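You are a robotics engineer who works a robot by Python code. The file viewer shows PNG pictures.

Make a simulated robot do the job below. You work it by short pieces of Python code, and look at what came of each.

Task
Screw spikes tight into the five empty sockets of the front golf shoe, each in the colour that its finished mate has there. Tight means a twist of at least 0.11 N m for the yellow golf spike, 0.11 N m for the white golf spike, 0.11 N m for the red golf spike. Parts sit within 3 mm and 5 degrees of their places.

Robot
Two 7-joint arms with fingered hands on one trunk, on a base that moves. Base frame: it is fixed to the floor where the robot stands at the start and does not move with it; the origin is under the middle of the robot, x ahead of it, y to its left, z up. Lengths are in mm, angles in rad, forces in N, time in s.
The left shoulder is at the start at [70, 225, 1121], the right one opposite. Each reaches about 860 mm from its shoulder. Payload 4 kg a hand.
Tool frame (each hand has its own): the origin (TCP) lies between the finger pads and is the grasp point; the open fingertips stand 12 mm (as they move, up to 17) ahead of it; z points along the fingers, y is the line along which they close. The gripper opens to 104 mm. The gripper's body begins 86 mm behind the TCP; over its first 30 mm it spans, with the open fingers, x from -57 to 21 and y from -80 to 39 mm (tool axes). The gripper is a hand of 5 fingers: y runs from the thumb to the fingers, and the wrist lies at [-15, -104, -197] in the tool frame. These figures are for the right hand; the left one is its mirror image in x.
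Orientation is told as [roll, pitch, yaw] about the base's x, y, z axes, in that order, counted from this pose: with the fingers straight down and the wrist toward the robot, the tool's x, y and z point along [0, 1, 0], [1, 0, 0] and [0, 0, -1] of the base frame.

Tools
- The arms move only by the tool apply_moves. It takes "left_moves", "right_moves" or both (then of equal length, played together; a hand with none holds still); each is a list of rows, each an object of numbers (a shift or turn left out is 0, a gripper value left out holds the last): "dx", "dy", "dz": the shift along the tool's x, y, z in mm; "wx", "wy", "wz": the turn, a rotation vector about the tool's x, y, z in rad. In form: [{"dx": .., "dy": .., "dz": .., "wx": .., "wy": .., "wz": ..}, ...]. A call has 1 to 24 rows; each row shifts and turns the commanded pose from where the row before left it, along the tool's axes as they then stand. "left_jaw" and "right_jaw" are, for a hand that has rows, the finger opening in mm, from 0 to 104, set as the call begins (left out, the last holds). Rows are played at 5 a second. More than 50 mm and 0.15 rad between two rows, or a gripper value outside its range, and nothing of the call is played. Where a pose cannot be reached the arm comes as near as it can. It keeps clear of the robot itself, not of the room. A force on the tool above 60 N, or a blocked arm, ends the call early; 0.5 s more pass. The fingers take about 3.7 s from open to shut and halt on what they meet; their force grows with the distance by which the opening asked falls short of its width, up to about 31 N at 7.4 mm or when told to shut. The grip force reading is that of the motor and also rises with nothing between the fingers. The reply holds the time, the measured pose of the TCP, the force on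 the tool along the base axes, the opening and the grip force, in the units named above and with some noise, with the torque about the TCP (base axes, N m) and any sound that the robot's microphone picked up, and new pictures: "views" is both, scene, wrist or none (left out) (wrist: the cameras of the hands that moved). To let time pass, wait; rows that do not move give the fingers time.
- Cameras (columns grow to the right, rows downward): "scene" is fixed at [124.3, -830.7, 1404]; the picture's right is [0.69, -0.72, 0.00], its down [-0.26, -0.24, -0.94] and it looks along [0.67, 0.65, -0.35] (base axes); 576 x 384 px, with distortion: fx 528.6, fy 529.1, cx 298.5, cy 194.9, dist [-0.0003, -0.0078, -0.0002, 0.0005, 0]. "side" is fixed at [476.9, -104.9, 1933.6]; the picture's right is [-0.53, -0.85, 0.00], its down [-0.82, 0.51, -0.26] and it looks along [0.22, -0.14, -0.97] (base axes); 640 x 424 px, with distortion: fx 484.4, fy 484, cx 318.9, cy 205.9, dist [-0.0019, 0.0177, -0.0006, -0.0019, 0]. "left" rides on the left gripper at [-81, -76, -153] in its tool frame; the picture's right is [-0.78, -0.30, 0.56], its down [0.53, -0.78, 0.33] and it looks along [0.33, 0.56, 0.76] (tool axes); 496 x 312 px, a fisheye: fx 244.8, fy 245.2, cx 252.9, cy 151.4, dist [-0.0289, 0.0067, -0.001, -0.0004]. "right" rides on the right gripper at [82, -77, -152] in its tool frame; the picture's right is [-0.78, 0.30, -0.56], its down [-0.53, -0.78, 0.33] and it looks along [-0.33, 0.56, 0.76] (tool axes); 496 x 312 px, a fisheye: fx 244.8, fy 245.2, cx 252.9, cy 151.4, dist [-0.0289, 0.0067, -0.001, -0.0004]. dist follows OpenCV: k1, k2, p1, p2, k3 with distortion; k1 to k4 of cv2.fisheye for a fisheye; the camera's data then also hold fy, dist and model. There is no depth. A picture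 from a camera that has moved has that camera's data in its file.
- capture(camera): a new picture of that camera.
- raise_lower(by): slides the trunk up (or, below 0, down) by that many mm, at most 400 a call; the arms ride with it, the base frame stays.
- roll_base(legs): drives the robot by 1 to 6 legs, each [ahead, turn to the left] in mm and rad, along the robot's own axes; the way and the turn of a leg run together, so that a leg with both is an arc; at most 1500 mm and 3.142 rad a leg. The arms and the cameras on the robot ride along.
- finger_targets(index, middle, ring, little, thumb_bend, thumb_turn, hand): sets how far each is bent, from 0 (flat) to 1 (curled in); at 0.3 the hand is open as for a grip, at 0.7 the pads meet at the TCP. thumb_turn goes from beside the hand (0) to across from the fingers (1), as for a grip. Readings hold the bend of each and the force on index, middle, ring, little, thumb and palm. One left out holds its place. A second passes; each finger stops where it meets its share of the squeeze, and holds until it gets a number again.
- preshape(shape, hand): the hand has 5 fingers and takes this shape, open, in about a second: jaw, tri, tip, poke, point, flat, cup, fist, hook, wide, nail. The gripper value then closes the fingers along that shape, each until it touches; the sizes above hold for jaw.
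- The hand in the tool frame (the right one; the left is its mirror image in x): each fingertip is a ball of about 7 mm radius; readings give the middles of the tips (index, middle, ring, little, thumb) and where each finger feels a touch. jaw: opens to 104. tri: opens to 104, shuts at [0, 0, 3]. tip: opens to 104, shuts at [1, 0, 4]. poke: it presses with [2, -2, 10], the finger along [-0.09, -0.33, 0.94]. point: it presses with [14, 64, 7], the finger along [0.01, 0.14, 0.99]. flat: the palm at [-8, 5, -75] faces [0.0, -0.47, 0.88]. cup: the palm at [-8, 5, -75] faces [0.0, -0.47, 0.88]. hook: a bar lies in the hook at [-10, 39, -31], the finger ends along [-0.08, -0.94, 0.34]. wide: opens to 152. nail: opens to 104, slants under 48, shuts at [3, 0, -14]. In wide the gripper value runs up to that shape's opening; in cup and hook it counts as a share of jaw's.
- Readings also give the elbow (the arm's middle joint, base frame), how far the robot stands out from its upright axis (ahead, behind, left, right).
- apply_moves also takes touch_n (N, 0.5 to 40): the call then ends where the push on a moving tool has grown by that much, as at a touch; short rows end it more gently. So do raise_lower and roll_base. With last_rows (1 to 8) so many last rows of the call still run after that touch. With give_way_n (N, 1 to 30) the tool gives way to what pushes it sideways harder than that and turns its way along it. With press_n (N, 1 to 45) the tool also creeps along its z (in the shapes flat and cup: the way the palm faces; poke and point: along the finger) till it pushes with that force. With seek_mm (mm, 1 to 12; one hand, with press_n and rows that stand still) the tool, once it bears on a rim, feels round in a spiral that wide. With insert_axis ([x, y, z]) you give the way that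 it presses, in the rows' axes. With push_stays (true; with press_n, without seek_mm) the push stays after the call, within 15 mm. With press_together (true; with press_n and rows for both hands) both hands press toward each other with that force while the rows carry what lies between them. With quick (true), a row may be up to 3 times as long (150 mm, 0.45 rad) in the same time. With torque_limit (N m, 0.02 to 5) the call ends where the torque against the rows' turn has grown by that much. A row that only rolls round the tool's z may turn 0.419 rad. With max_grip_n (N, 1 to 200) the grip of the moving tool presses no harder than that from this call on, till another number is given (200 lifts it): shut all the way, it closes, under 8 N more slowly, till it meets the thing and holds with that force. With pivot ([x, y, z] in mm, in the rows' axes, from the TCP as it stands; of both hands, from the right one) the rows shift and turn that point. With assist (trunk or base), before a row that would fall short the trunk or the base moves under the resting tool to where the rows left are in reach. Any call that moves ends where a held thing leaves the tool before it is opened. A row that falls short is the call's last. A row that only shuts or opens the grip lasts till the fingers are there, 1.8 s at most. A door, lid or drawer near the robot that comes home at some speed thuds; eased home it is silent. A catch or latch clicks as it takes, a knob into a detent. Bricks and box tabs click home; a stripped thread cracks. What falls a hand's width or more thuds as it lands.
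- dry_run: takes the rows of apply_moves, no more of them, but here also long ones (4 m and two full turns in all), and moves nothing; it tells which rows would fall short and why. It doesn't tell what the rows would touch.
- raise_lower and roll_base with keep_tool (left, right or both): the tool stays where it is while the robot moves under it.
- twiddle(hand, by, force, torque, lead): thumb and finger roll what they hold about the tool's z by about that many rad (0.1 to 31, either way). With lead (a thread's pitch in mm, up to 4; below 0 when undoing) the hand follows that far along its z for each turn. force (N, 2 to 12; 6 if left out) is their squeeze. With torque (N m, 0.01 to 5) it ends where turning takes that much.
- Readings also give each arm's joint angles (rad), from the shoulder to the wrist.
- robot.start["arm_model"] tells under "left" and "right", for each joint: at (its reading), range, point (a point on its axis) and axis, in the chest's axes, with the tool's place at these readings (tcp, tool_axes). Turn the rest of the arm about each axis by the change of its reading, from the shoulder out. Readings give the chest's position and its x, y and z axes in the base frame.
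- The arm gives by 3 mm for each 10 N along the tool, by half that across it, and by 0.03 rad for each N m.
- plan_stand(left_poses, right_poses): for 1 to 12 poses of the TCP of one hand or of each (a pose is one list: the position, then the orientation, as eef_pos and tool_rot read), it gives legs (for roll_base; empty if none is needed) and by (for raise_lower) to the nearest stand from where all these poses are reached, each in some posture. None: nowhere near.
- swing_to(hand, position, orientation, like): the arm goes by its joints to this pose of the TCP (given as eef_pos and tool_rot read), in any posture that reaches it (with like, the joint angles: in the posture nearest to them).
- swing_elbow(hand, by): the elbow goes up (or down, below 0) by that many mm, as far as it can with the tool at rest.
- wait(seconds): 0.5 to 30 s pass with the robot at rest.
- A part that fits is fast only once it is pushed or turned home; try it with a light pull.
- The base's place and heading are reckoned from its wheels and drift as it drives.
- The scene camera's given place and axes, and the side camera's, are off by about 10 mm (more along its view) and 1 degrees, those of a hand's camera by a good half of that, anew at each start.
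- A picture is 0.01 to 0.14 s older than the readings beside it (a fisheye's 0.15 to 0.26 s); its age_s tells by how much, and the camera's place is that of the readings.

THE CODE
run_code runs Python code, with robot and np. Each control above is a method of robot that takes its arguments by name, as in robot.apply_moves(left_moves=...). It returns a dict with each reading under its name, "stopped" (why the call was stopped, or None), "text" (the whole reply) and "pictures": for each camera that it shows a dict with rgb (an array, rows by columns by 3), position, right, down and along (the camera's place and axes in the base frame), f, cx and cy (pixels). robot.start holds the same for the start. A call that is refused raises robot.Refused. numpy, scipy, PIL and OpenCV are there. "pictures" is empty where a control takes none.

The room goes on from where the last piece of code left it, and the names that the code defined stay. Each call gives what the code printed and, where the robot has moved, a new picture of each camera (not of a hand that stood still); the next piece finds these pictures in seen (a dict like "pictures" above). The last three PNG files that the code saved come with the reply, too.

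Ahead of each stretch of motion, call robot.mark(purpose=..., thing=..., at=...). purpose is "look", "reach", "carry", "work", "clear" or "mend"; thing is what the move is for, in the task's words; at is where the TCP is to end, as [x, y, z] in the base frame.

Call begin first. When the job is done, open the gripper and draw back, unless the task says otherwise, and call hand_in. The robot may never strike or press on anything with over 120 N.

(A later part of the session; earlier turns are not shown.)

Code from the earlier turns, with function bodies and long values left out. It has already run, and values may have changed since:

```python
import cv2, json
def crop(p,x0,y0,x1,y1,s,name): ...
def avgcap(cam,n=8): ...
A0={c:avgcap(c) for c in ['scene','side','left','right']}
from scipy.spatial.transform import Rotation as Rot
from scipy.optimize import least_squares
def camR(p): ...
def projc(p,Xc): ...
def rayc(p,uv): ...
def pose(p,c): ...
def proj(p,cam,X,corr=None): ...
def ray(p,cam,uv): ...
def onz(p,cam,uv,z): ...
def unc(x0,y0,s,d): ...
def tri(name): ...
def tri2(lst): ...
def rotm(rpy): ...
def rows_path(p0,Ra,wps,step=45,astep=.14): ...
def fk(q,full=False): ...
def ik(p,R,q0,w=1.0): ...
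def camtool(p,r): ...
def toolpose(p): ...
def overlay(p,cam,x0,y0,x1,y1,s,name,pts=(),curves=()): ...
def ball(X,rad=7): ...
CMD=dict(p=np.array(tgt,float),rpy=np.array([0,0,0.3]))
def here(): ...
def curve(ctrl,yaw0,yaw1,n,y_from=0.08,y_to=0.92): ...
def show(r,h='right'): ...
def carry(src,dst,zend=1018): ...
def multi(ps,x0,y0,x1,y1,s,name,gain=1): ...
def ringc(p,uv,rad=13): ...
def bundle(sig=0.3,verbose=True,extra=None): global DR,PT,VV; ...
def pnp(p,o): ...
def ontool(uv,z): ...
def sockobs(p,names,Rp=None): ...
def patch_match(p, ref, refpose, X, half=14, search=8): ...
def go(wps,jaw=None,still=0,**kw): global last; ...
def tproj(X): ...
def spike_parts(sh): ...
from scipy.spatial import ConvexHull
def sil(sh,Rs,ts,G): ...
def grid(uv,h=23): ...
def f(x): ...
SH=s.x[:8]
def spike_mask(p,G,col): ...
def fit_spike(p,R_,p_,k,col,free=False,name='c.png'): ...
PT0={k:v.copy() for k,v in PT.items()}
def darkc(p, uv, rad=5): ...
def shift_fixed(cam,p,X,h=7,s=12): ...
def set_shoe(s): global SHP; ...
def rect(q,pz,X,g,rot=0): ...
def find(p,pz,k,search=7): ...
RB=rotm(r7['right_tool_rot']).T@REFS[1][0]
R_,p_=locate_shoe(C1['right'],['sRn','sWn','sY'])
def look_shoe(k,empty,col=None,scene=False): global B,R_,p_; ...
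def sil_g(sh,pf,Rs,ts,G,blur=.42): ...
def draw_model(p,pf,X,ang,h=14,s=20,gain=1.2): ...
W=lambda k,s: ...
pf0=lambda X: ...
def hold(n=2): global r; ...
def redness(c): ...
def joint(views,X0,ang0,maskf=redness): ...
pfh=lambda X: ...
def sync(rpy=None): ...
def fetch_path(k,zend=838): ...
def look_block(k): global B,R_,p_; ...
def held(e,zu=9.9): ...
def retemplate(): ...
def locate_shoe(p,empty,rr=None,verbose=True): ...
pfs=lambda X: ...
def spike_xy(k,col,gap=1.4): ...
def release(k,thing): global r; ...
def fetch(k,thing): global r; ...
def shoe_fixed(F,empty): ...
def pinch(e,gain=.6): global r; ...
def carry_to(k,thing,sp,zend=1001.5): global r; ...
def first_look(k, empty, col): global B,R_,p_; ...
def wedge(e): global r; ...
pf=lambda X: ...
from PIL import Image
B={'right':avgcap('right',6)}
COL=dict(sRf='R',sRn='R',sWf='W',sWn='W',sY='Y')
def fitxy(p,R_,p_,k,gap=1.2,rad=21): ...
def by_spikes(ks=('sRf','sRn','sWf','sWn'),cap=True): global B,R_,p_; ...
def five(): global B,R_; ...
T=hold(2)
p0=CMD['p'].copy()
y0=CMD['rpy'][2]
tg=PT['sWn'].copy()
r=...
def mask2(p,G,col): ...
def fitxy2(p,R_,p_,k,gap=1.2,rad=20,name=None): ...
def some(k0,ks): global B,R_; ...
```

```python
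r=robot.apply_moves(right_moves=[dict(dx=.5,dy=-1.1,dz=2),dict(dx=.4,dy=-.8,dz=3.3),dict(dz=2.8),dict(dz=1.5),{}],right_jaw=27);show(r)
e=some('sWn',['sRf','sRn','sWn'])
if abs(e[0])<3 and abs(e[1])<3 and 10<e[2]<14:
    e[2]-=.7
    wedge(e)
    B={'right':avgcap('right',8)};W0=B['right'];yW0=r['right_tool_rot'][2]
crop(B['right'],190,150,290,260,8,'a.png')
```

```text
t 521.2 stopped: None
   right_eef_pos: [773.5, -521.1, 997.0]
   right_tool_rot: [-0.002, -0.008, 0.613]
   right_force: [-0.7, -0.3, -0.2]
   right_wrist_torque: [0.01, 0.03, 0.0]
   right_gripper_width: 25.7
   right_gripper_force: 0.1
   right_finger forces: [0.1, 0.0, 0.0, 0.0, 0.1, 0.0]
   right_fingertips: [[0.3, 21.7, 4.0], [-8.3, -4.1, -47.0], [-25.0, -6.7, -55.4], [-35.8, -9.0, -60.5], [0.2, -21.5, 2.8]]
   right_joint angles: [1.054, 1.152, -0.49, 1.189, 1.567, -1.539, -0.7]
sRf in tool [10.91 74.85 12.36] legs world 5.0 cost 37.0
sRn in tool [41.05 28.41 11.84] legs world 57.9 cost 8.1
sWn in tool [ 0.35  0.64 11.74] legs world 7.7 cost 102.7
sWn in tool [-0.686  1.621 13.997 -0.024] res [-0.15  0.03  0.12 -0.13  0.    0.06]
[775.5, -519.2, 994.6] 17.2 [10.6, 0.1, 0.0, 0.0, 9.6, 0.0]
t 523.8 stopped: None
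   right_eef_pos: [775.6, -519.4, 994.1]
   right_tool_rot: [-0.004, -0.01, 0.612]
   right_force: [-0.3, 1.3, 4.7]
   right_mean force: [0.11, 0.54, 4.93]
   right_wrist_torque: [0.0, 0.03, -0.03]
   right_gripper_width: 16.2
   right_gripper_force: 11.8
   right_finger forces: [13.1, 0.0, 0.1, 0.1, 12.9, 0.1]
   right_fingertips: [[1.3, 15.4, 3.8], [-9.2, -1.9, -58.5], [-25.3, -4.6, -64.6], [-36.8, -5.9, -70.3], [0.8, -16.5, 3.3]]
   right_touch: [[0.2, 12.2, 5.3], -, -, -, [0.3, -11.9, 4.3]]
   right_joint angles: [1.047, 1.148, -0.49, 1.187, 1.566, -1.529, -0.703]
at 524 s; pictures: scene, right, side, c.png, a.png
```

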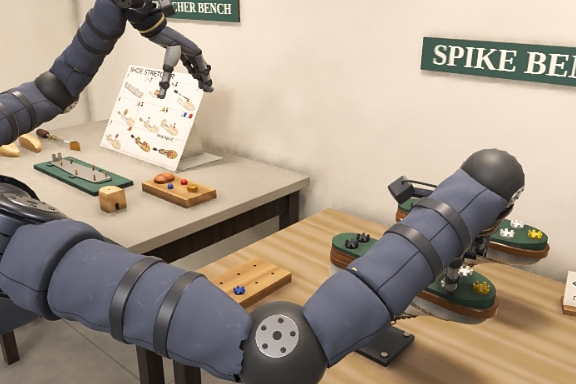

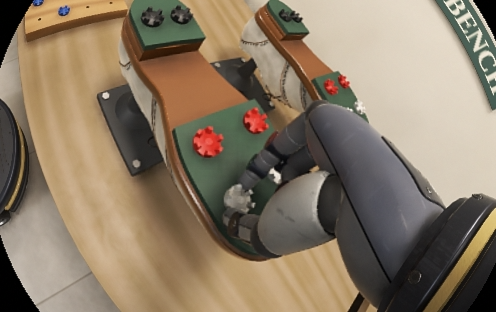

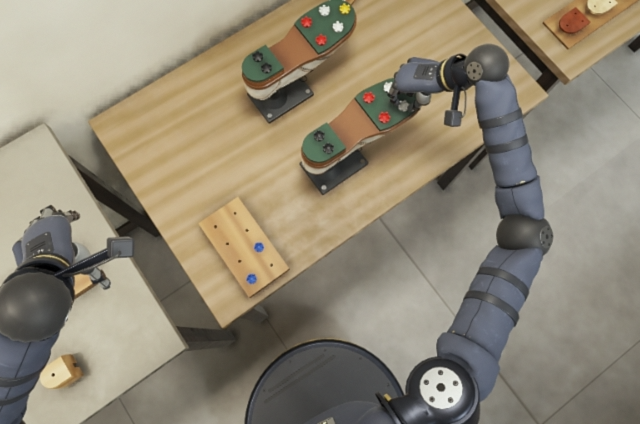

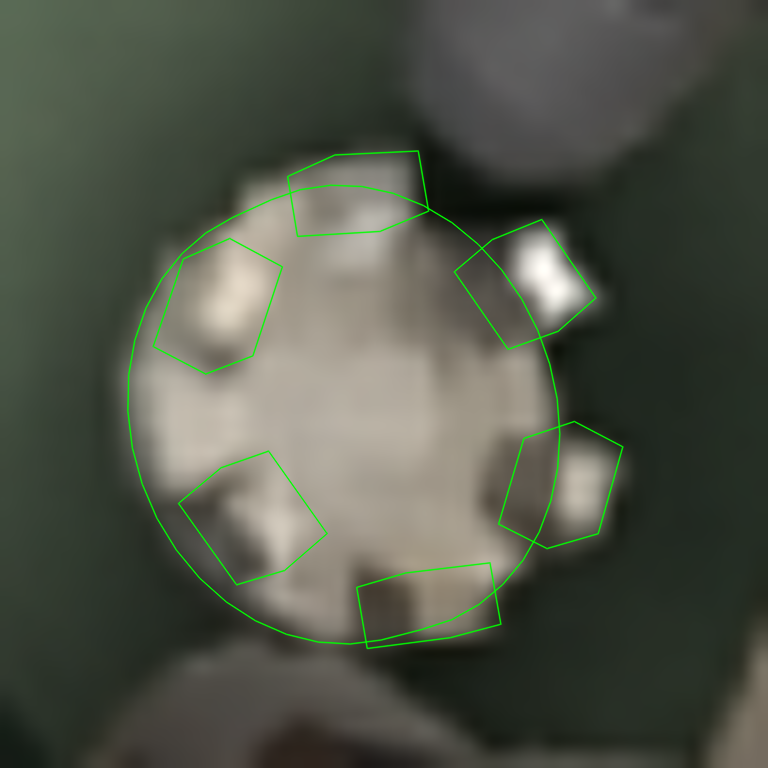

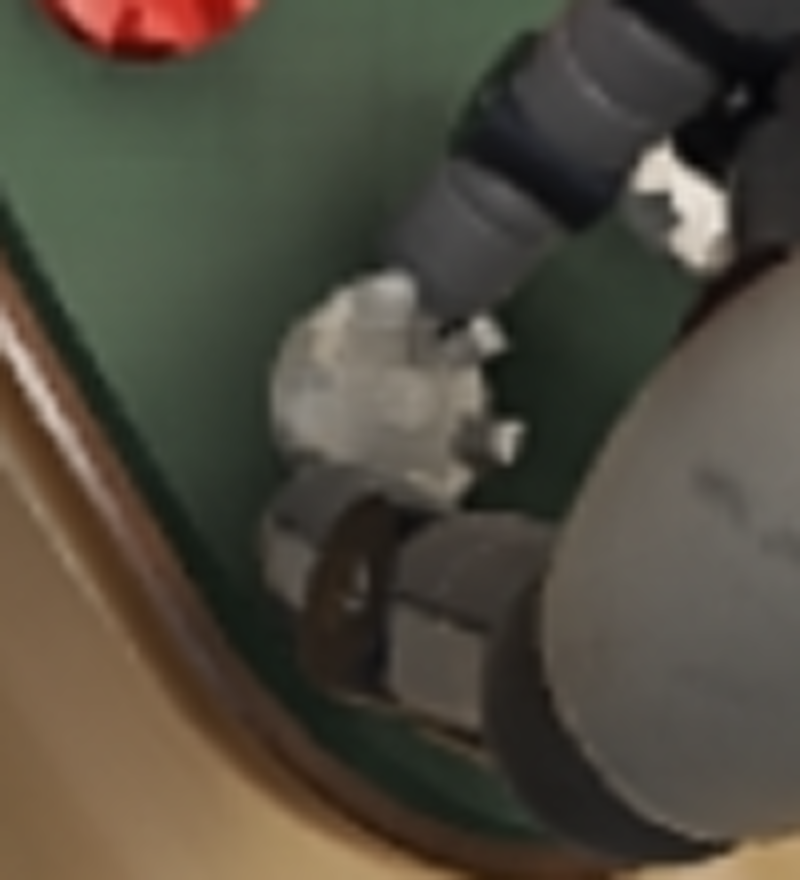

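```python
robot.mark(purpose='work',thing='white golf spike',at=[775.6,-519.4,994.1])
r=robot.apply_moves(right_moves=[{},{}]+[dict(wz=0.05)]*9+[{}],press_n=8,torque_limit=0.125);show(r)
T=hold(3);print(T)
e=some('sWn',['sRf','sRn','sWn']);W1=B['right'];yW1=r['right_tool_rot'][2]
crop(B['right'],190,150,290,260,8,'a.png')
```

```text
t 526.4 stopped: stopped in row 9 (right hand): the torque grew by the amount asked; the commanded pose is now the measured one
   right_eef_pos: [776.0, -519.4, 994.3]
   right_tool_rot: [0.005, -0.007, 0.304]
   right_force: [-0.2, 0.1, 2.8]
   right_wrist_torque: [-0.01, 0.05, 0.11]
   right_gripper_width: 15.5
   right_gripper_force: 11.5
   right_finger forces: [11.9, 0.1, 0.1, 0.0, 12.1, 0.1]
   right_fingertips: [[2.3, 14.2, 4.2], [-9.2, -1.9, -58.5], [-25.3, -4.6, -64.6], [-36.8, -5.9, -70.3], [-1.5, -17.6, 2.9]]
   right_touch: [[1.9, 10.3, 4.0], -, -, -, [-0.8, -11.2, 3.4]]
   right_joint angles: [0.958, 1.223, -0.48, 1.358, 1.466, -1.391, -0.328]
   stopped in row 9 (right hand): the torque grew by the amount asked; the commanded pose is now the measured one
twist [0.11, 0.14, 0.12, 0.17] force [-0.23, 1.12, 2.91] ['right_touch: [[0.3, 9.8, 4.2], -, -, -, [-0.9, -12.6, 2.9]]']
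0.135
sRf in tool [32.12 66.71 10.68] legs world 5.9 cost 22.6
sRn in tool [47.   12.96 10.31] legs world 58.3 cost 8.8
sWn in tool [-0.47 -1.61  9.98] legs world 8.2 cost 192.3
sWn in tool [-0.883 -1.246 10.796 -0.025] res [-0.09  0.14 -0.05 -0.16  0.06  0.02]
at 528 s; pictures: scene, right, side, c.png, a.png
```

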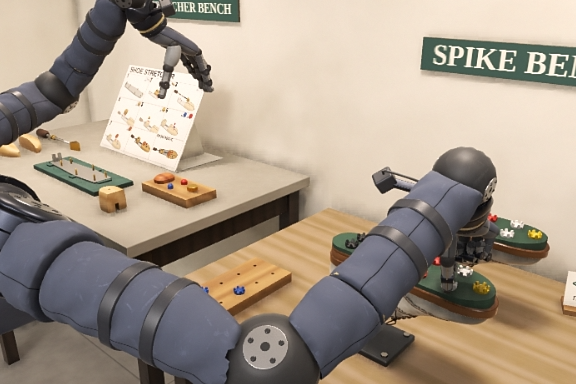

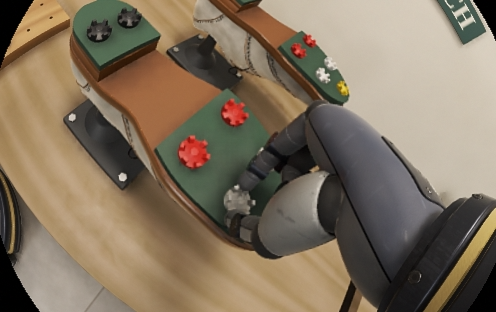

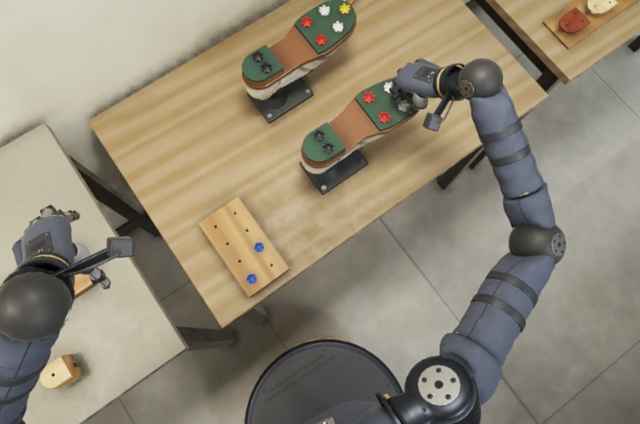

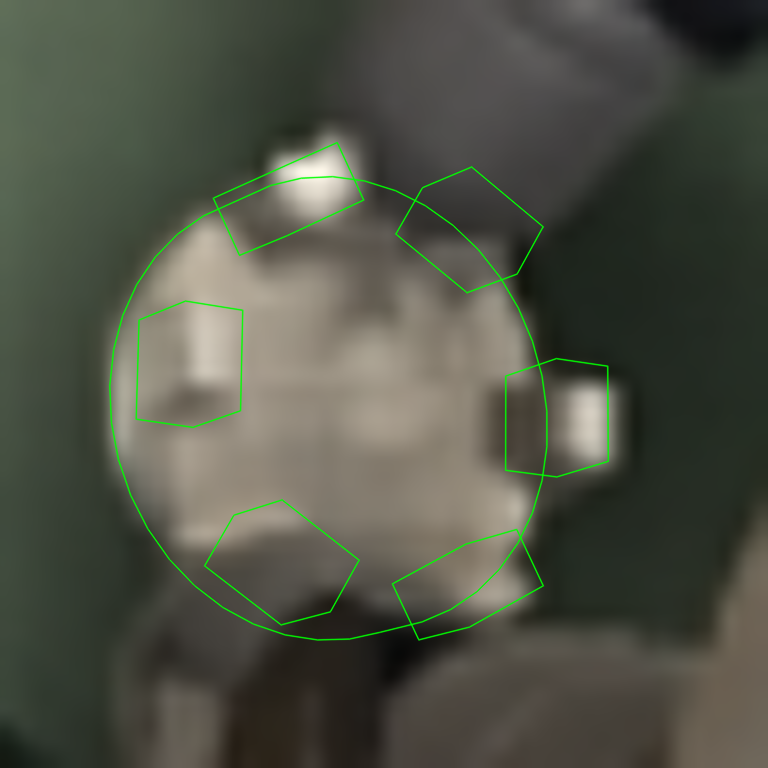

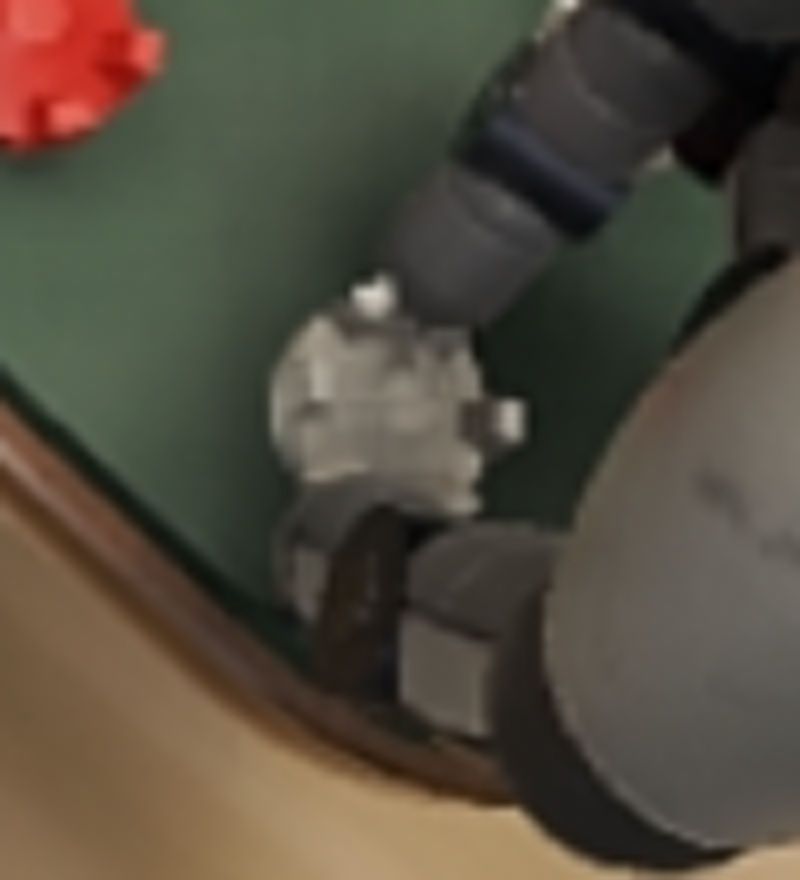

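```python
r=robot.apply_moves(right_moves=[{}]+[dict(wz=0.035)]*4+[{}],press_n=8,torque_limit=0.05);show(r)
T=hold(2);print(T)
e=some('sWn',['sRf','sRn','sWn'])
```

```text
t 529.9 stopped: stopped in row 6 (right hand): the torque grew by the amount asked; the commanded pose is now the measured one
   right_eef_pos: [775.1, -518.8, 994.8]
   right_tool_rot: [0.007, -0.009, 0.185]
   right_force: [-1.0, 0.4, 2.4]
   right_wrist_torque: [-0.01, 0.02, 0.22]
   right_gripper_width: 16.0
   right_gripper_force: 12.2
   right_finger forces: [13.1, 0.0, 0.0, 0.1, 13.8, 0.0]
   right_fingertips: [[0.2, 14.1, 4.5], [-9.2, -1.9, -58.5], [-25.3, -4.6, -64.6], [-36.8, -5.9, -70.3], [-1.9, -17.8, 2.4]]
   right_touch: [[0.7, 10.8, 4.9], -, -, -, [-1.7, -12.0, 2.9]]
   right_joint angles: [0.932, 1.248, -0.483, 1.421, 1.407, -1.353, -0.168]
   stopped in row 6 (right hand): the torque grew by the amount asked; the commanded pose is now the measured one
twist [0.22, 0.2, 0.14] force [-0.9, 1.04, 3.18] ['right_touch: [[0.1, 9.7, 4.5], -, -, -, [-0.9, -11.9, 3.2]]']
0.18666666666666668
sRf in tool [40.26 61.26  9.75] legs world 6.2 cost 21.4
sRn in tool [48.42  6.4   9.16] legs world 58.2 cost 8.0
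sWn in tool [-0.25 -2.11  8.89] legs world 3.8 cost 182.8
sWn in tool [-1.075 -1.359 10.613 -0.027] res [-0.11  0.11 -0.01 -0.16  0.05  0.03]
at 531 s; pictures: scene, right, side, c.png
```

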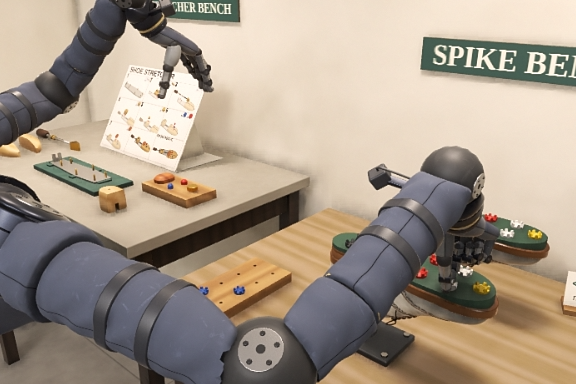

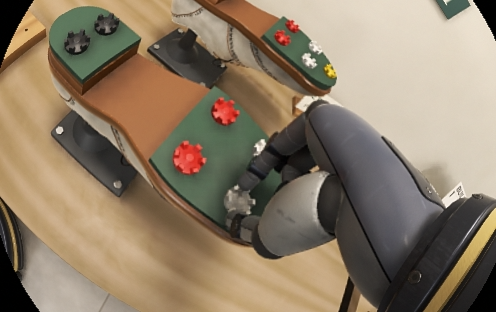

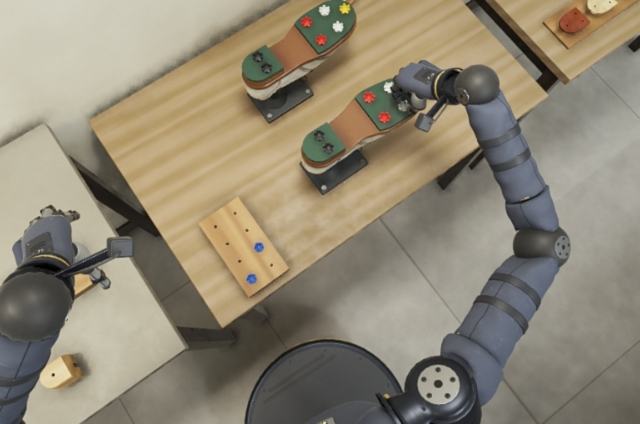

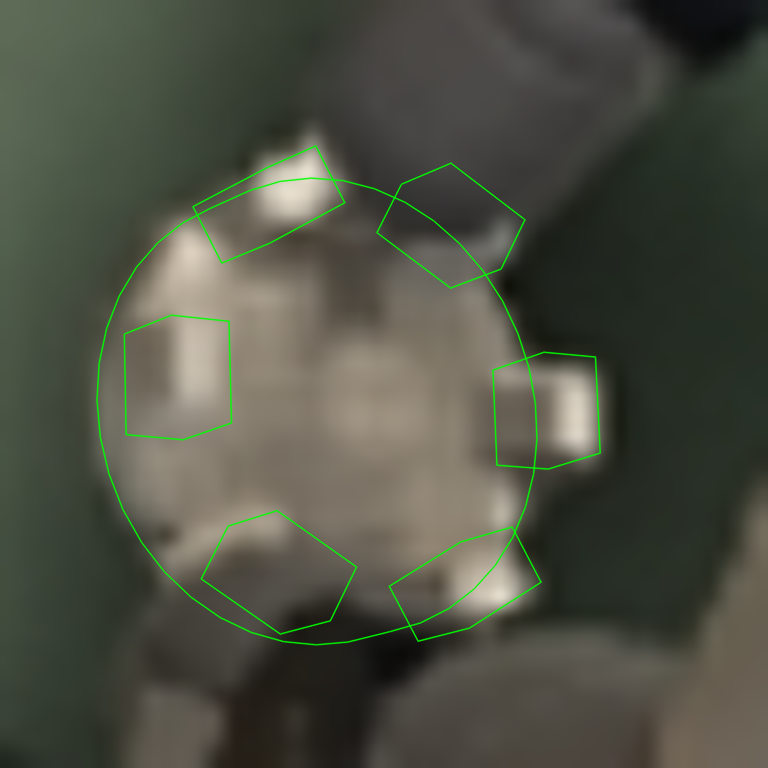

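```python
import warnings;warnings.simplefilter('ignore')
F={c:avgcap(c) for c in('scene','side')}
try: shoe_fixed(F,[])
except Exception as ex: print('err',ex)
sync();p0=CMD['p'].copy();y0=CMD['rpy'][2]
wps=curve([p0+[0,0,12.5],p0+[0,0,80],p0+[-50,0,150],p0+[-130,0,170]],y0,y0,10)
print(robot.dry_run(right_moves=[dict(dz=-12.5)]+rows_path(p0+[0,0,12.5],rotm(CMD['rpy']),wps))['text'])
```

```text
side 4 [-1.406 -0.561 -0.024] res 0.19 ref [ 0.05 -0.03]
err need at least one array to concatenate
every row is in reach
right fingertips at the last pose, as now bent (base frame): [[660.0, -516.0, 1159.0], [646.0, -528.0, 1222.0], [646.0, -544.0, 1228.0], [647.0, -556.0, 1233.0], [630.0, -524.0, 1160.0]]
at 531 s; pictures: scene, side
```

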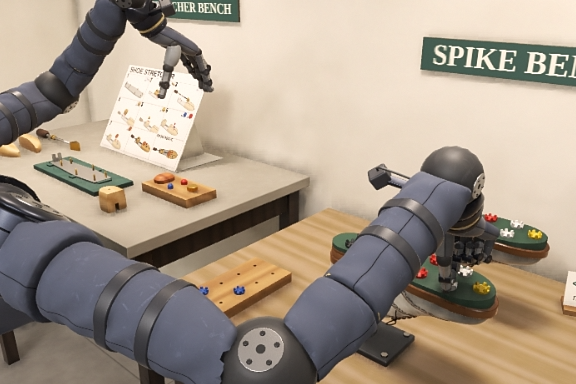

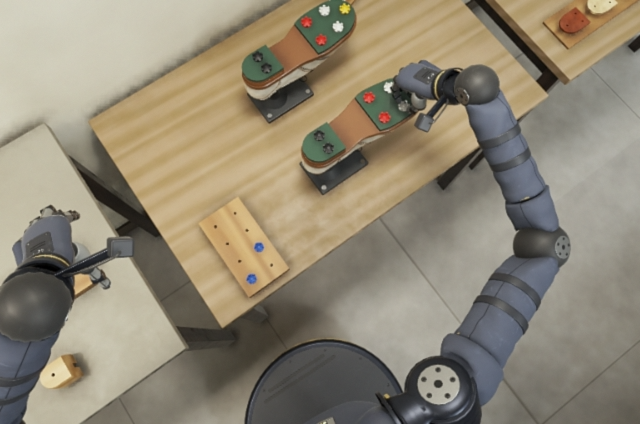

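```python
robot.mark(purpose='mend',thing='front golf shoe',at=[float(p0[0]+2.8),float(p0[1]),float(p0[2])])
d=R_.T@np.array([2.8,0,1.0])
r=robot.apply_moves(right_moves=[dict(dx=float(d[0]*a),dy=float(d[1]*a),dz=float(d[2]*a),wz=-.06*a) for a in(.3,.4,.3)]+[{}]);show(r)
F={c:avgcap(c) for c in('scene','side')}
try: shoe_fixed(F,[])
except Exception as ex: pass
```

```text
t 531.9 stopped: None
   right_eef_pos: [779.2, -520.4, 994.9]
   right_tool_rot: [0.005, -0.007, 0.245]
   right_force: [-2.3, -1.2, 0.9]
   right_wrist_torque: [-0.01, 0.02, 0.13]
   right_gripper_width: 16.0
   right_gripper_force: 12.9
   right_finger forces: [11.4, 0.0, 0.0, 0.0, 13.2, 0.0]
   right_fingertips: [[0.2, 14.1, 4.5], [-9.2, -1.9, -58.5], [-25.3, -4.6, -64.6], [-36.8, -5.9, -70.3], [-0.9, -16.8, 3.5]]
   right_touch: [[-0.3, 10.0, 4.5], -, -, -, [-1.4, -12.8, 3.1]]
   right_joint angles: [0.958, 1.222, -0.485, 1.377, 1.424, -1.381, -0.25]
side 4 [ 0.784 -0.671 -0.01 ] res 0.15 ref [0. 0.]
at 532 s; pictures: scene, right, side
```

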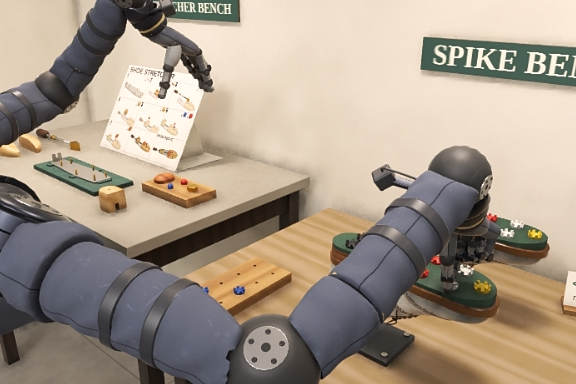

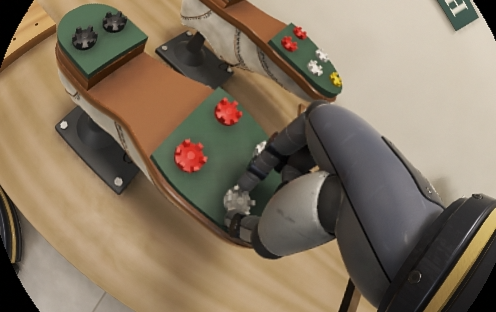

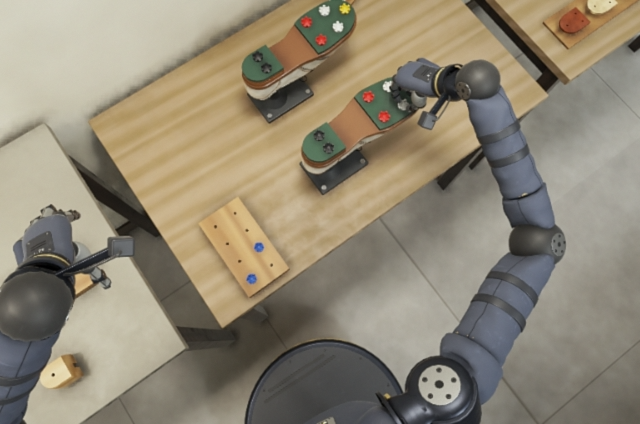

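```python
sync();p0=CMD['p'].copy();y0=CMD['rpy'][2]
robot.mark(purpose='clear',thing='front golf shoe',at=[float(v) for v in p0+[-130,0,170]])
r=robot.apply_moves(right_moves=[dict(dz=-.3),dict(dz=-1.2),dict(dz=-2.5),dict(dz=-3.5),dict(dz=-5)],right_jaw=32);show(r)
CMD['p']=p0+[0,0,12.5]
if max(r['right_finger forces'])<1:
    r=go(curve([p0+[0,0,12.5],p0+[0,0,80],p0+[-50,0,150],p0+[-130,0,170]],y0,y0,10),jaw=80,still=1)
F={c:avgcap(c) for c in('scene','side','right')}
try: shoe_fixed(F,[])
except Exception as ex: print(ex)
crop(F['scene'],315,185,560,345,5,'b.png')
crop(F['side'],190,0,450,305,4,'a.png')
crop(F['scene'],390,250,505,310,11,'c.png')
```

```text
t 534.1 stopped: None
   right_eef_pos: [778.8, -519.0, 1005.6]
   right_tool_rot: [0.007, -0.007, 0.24]
   right_force: [-0.2, -0.1, 0.3]
   right_wrist_torque: [0.01, -0.05, -0.02]
   right_gripper_width: 31.4
   right_gripper_force: 0.1
   right_finger forces: [0.0, 0.0, 0.0, 0.1, 0.0, 0.0]
   right_fingertips: [[0.0, 23.3, 4.3], [-8.0, -4.5, -48.0], [-24.7, -6.9, -55.9], [-35.1, -7.8, -62.1], [-0.7, -23.9, 2.9]]
   right_joint angles: [0.991, 1.213, -0.483, 1.372, 1.412, -1.412, -0.241]
t 536.5 stopped: None
   right_eef_pos: [651.0, -519.0, 1163.0]
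   right_tool_rot: [-0.006, -0.007, 0.238]
   right_force: [-0.1, -0.2, 0.2]
   right_wrist_torque: [-0.01, -0.02, -0.03]
   right_gripper_width: 82.3
   right_gripper_force: 0.1
   right_finger forces: [0.1, 0.1, 0.1, 0.0, 0.0, 0.1]
   right_fingertips: [[0.2, 45.3, 4.0], [-7.7, -3.1, -47.9], [-24.7, -6.9, -55.9], [-35.1, -7.8, -62.1], [0.5, -47.7, 3.2]]
   right_joint angles: [1.264, 1.384, -0.353, 1.539, 1.55, -1.836, -0.124]
side 4 [ 0.809 -0.626 -0.01 ] res 0.09 ref [0. 0.]
need at least one array to concatenate
at 536 s; pictures: scene, right, side, b.png, a.png, c.png
```

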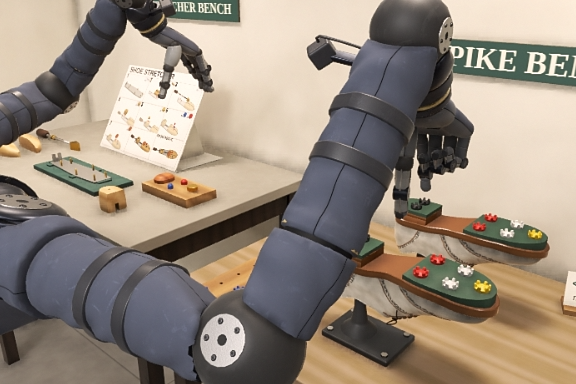

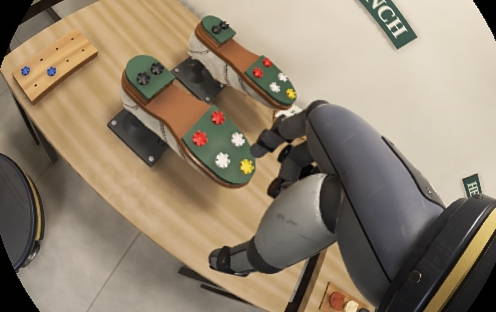

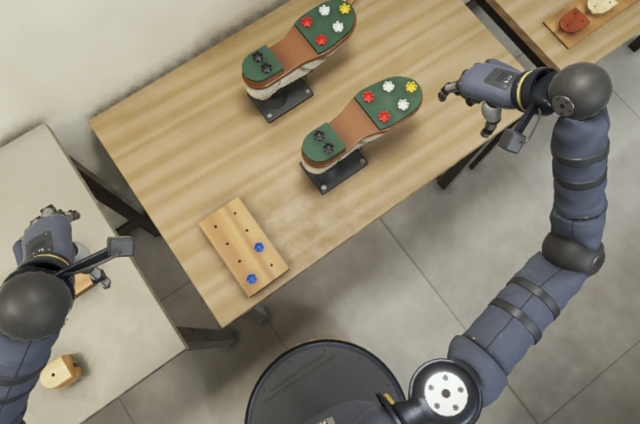

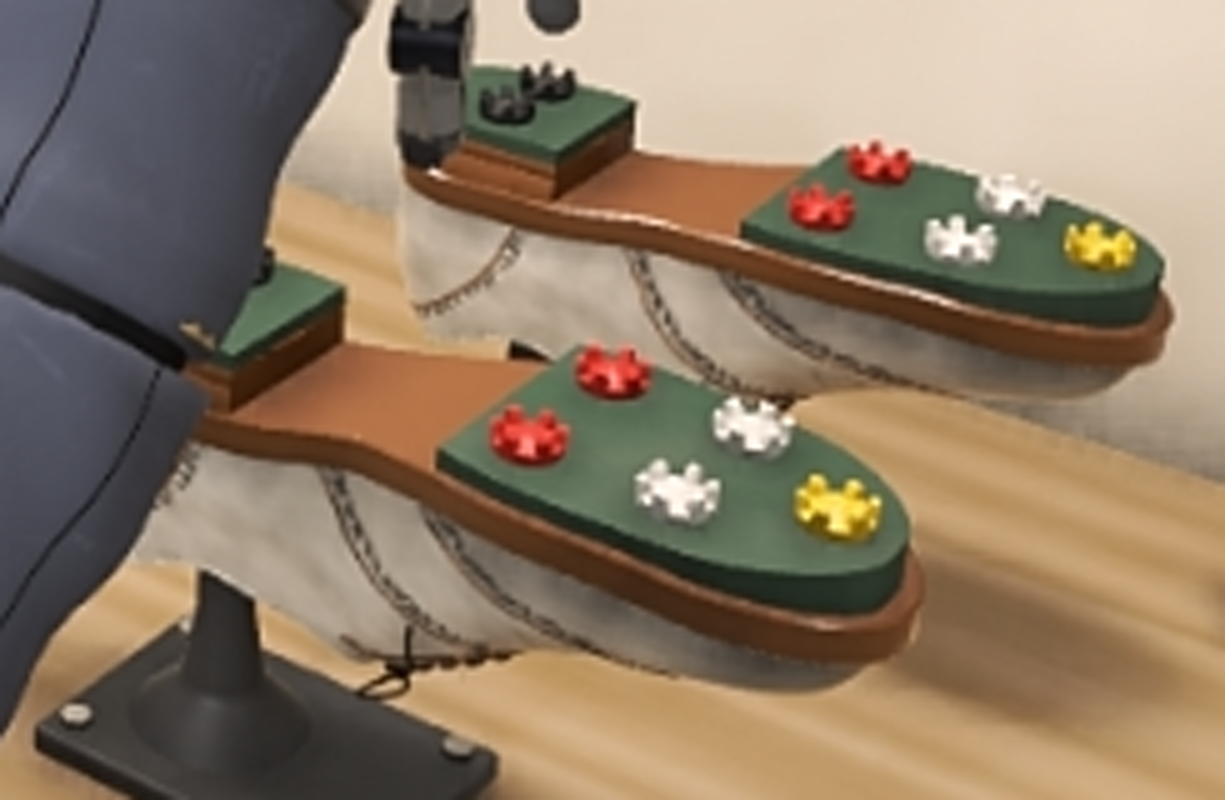

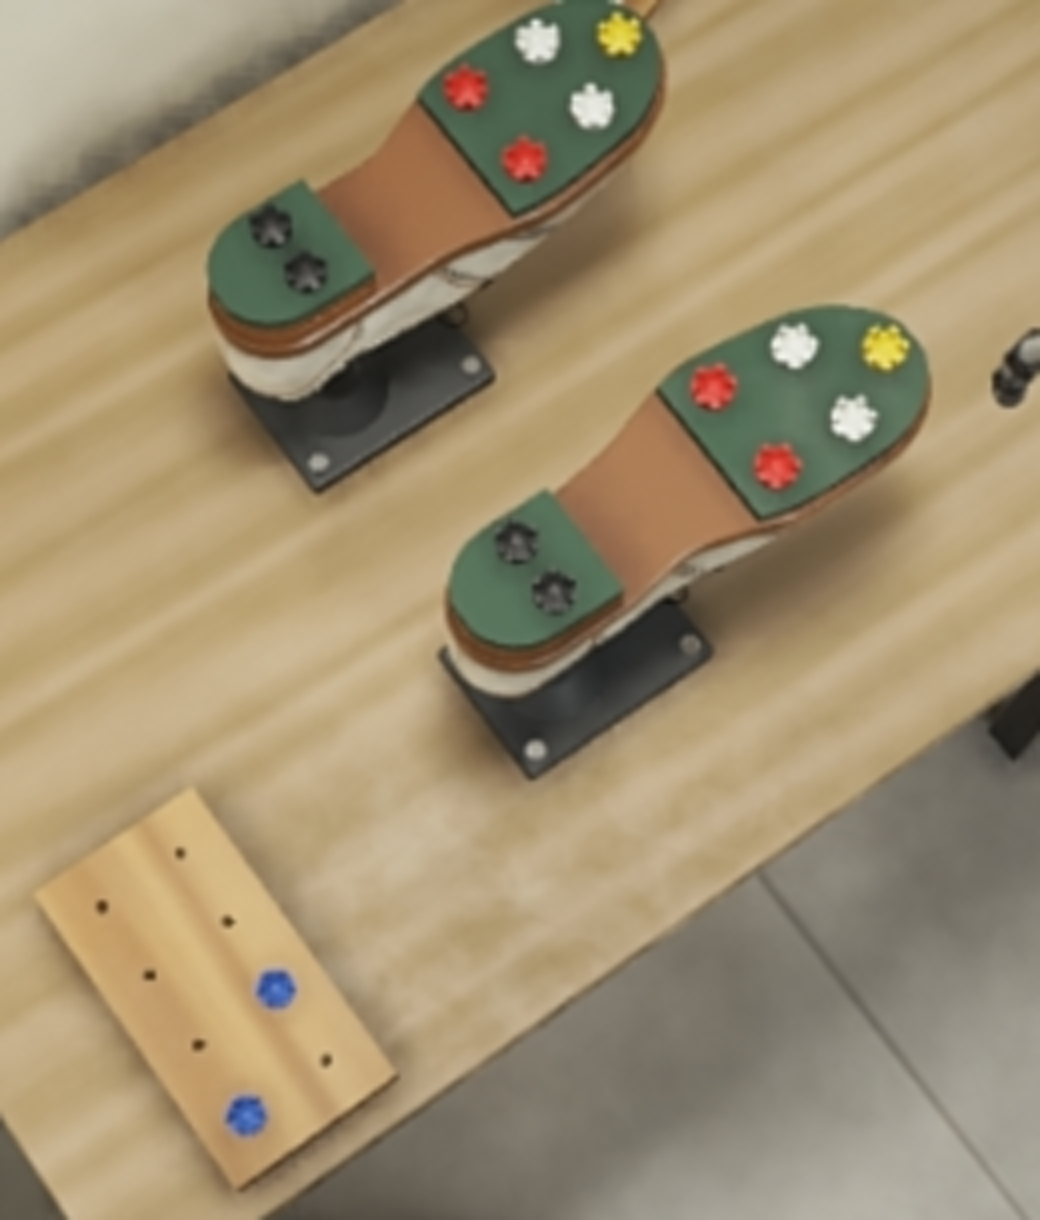

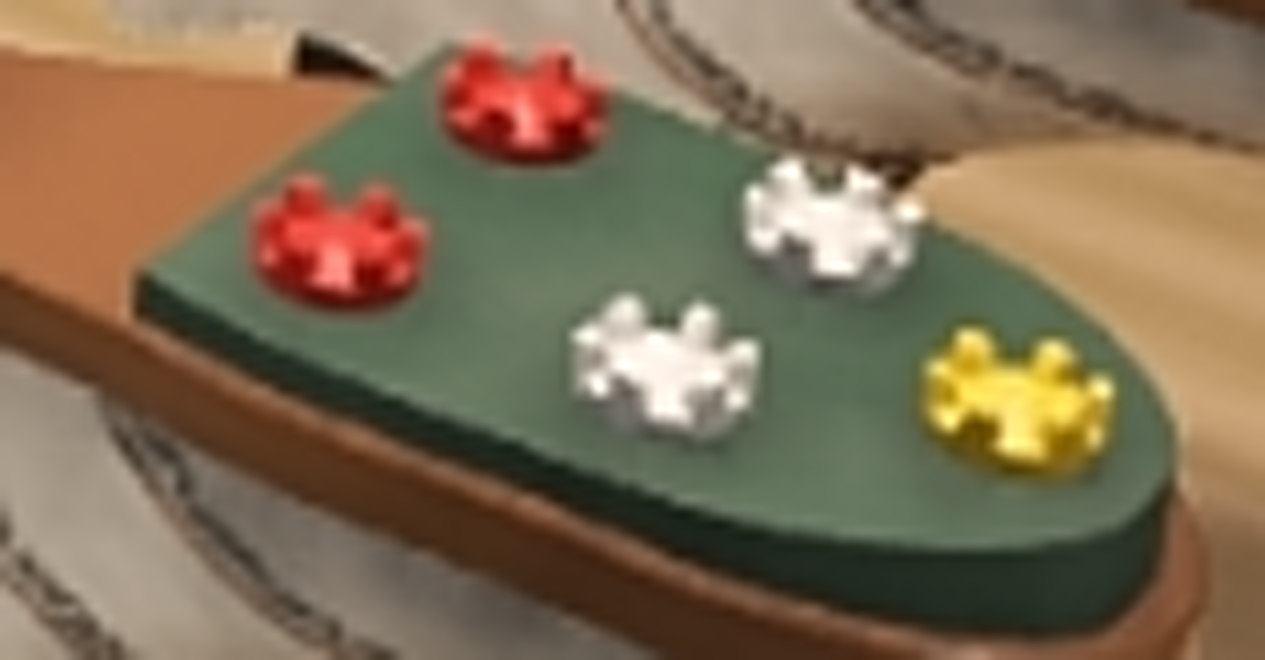

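```python
for k in ('B1','B2','c1','c2','c3','c4','mRn','mY','mhn','b1','hf','hn'):
    try:
        d,mx=shift_fixed('side',F['side'],PT0[k],h=5,s=3);print(k,d[:2].round(1),round(mx,2))
    except Exception as ex: print(k,'-')
D=np.clip(np.abs(F['side']['rgbf']-A0['side']['rgbf'])*3,0,255).astype(np.uint8)
Image.fromarray(np.hstack([A0['side']['rgb'],D])).save('d.png')
```

```text
B1 [0. 0.] 0.99
B2 [0. 0.] 1.0
c1 [-0.1 -0.2] 0.99
c2 [0. 0.] 1.0
c3 [ 0.2 -0.1] 0.99
c4 [-0.1  0.3] 0.98
mRn [0. 0.] 0.99
mY [ 0.2 -0.1] 0.99
mhn [0. 0.] 0.99
b1 [ 7.3 -2.4] 0.52
hf [ 2.2 -0.7] 0.97
hn [ 2.1 -0.4] 0.95
at 536 s; pictures: d.png
```

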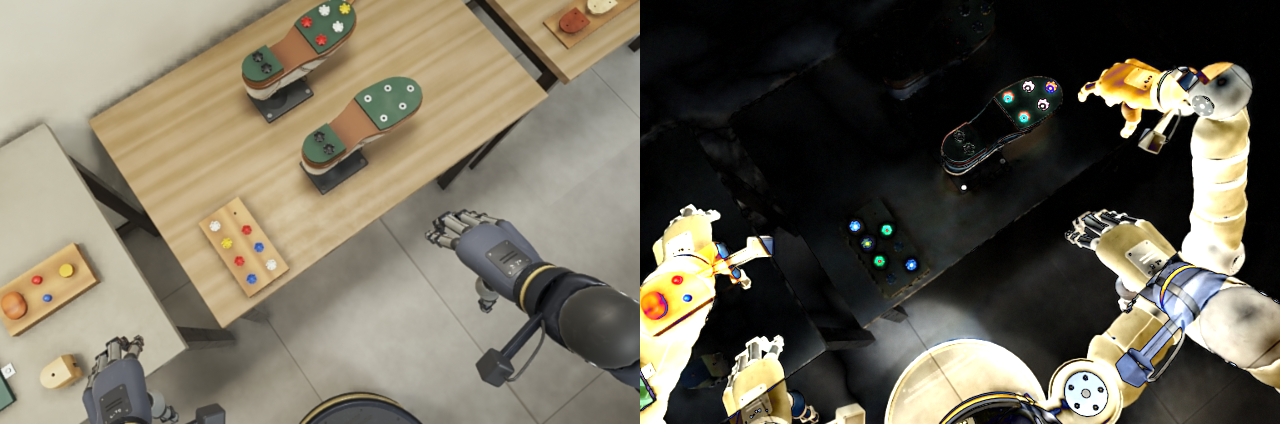

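Request:
hand_in()

```text
Handed in.
```

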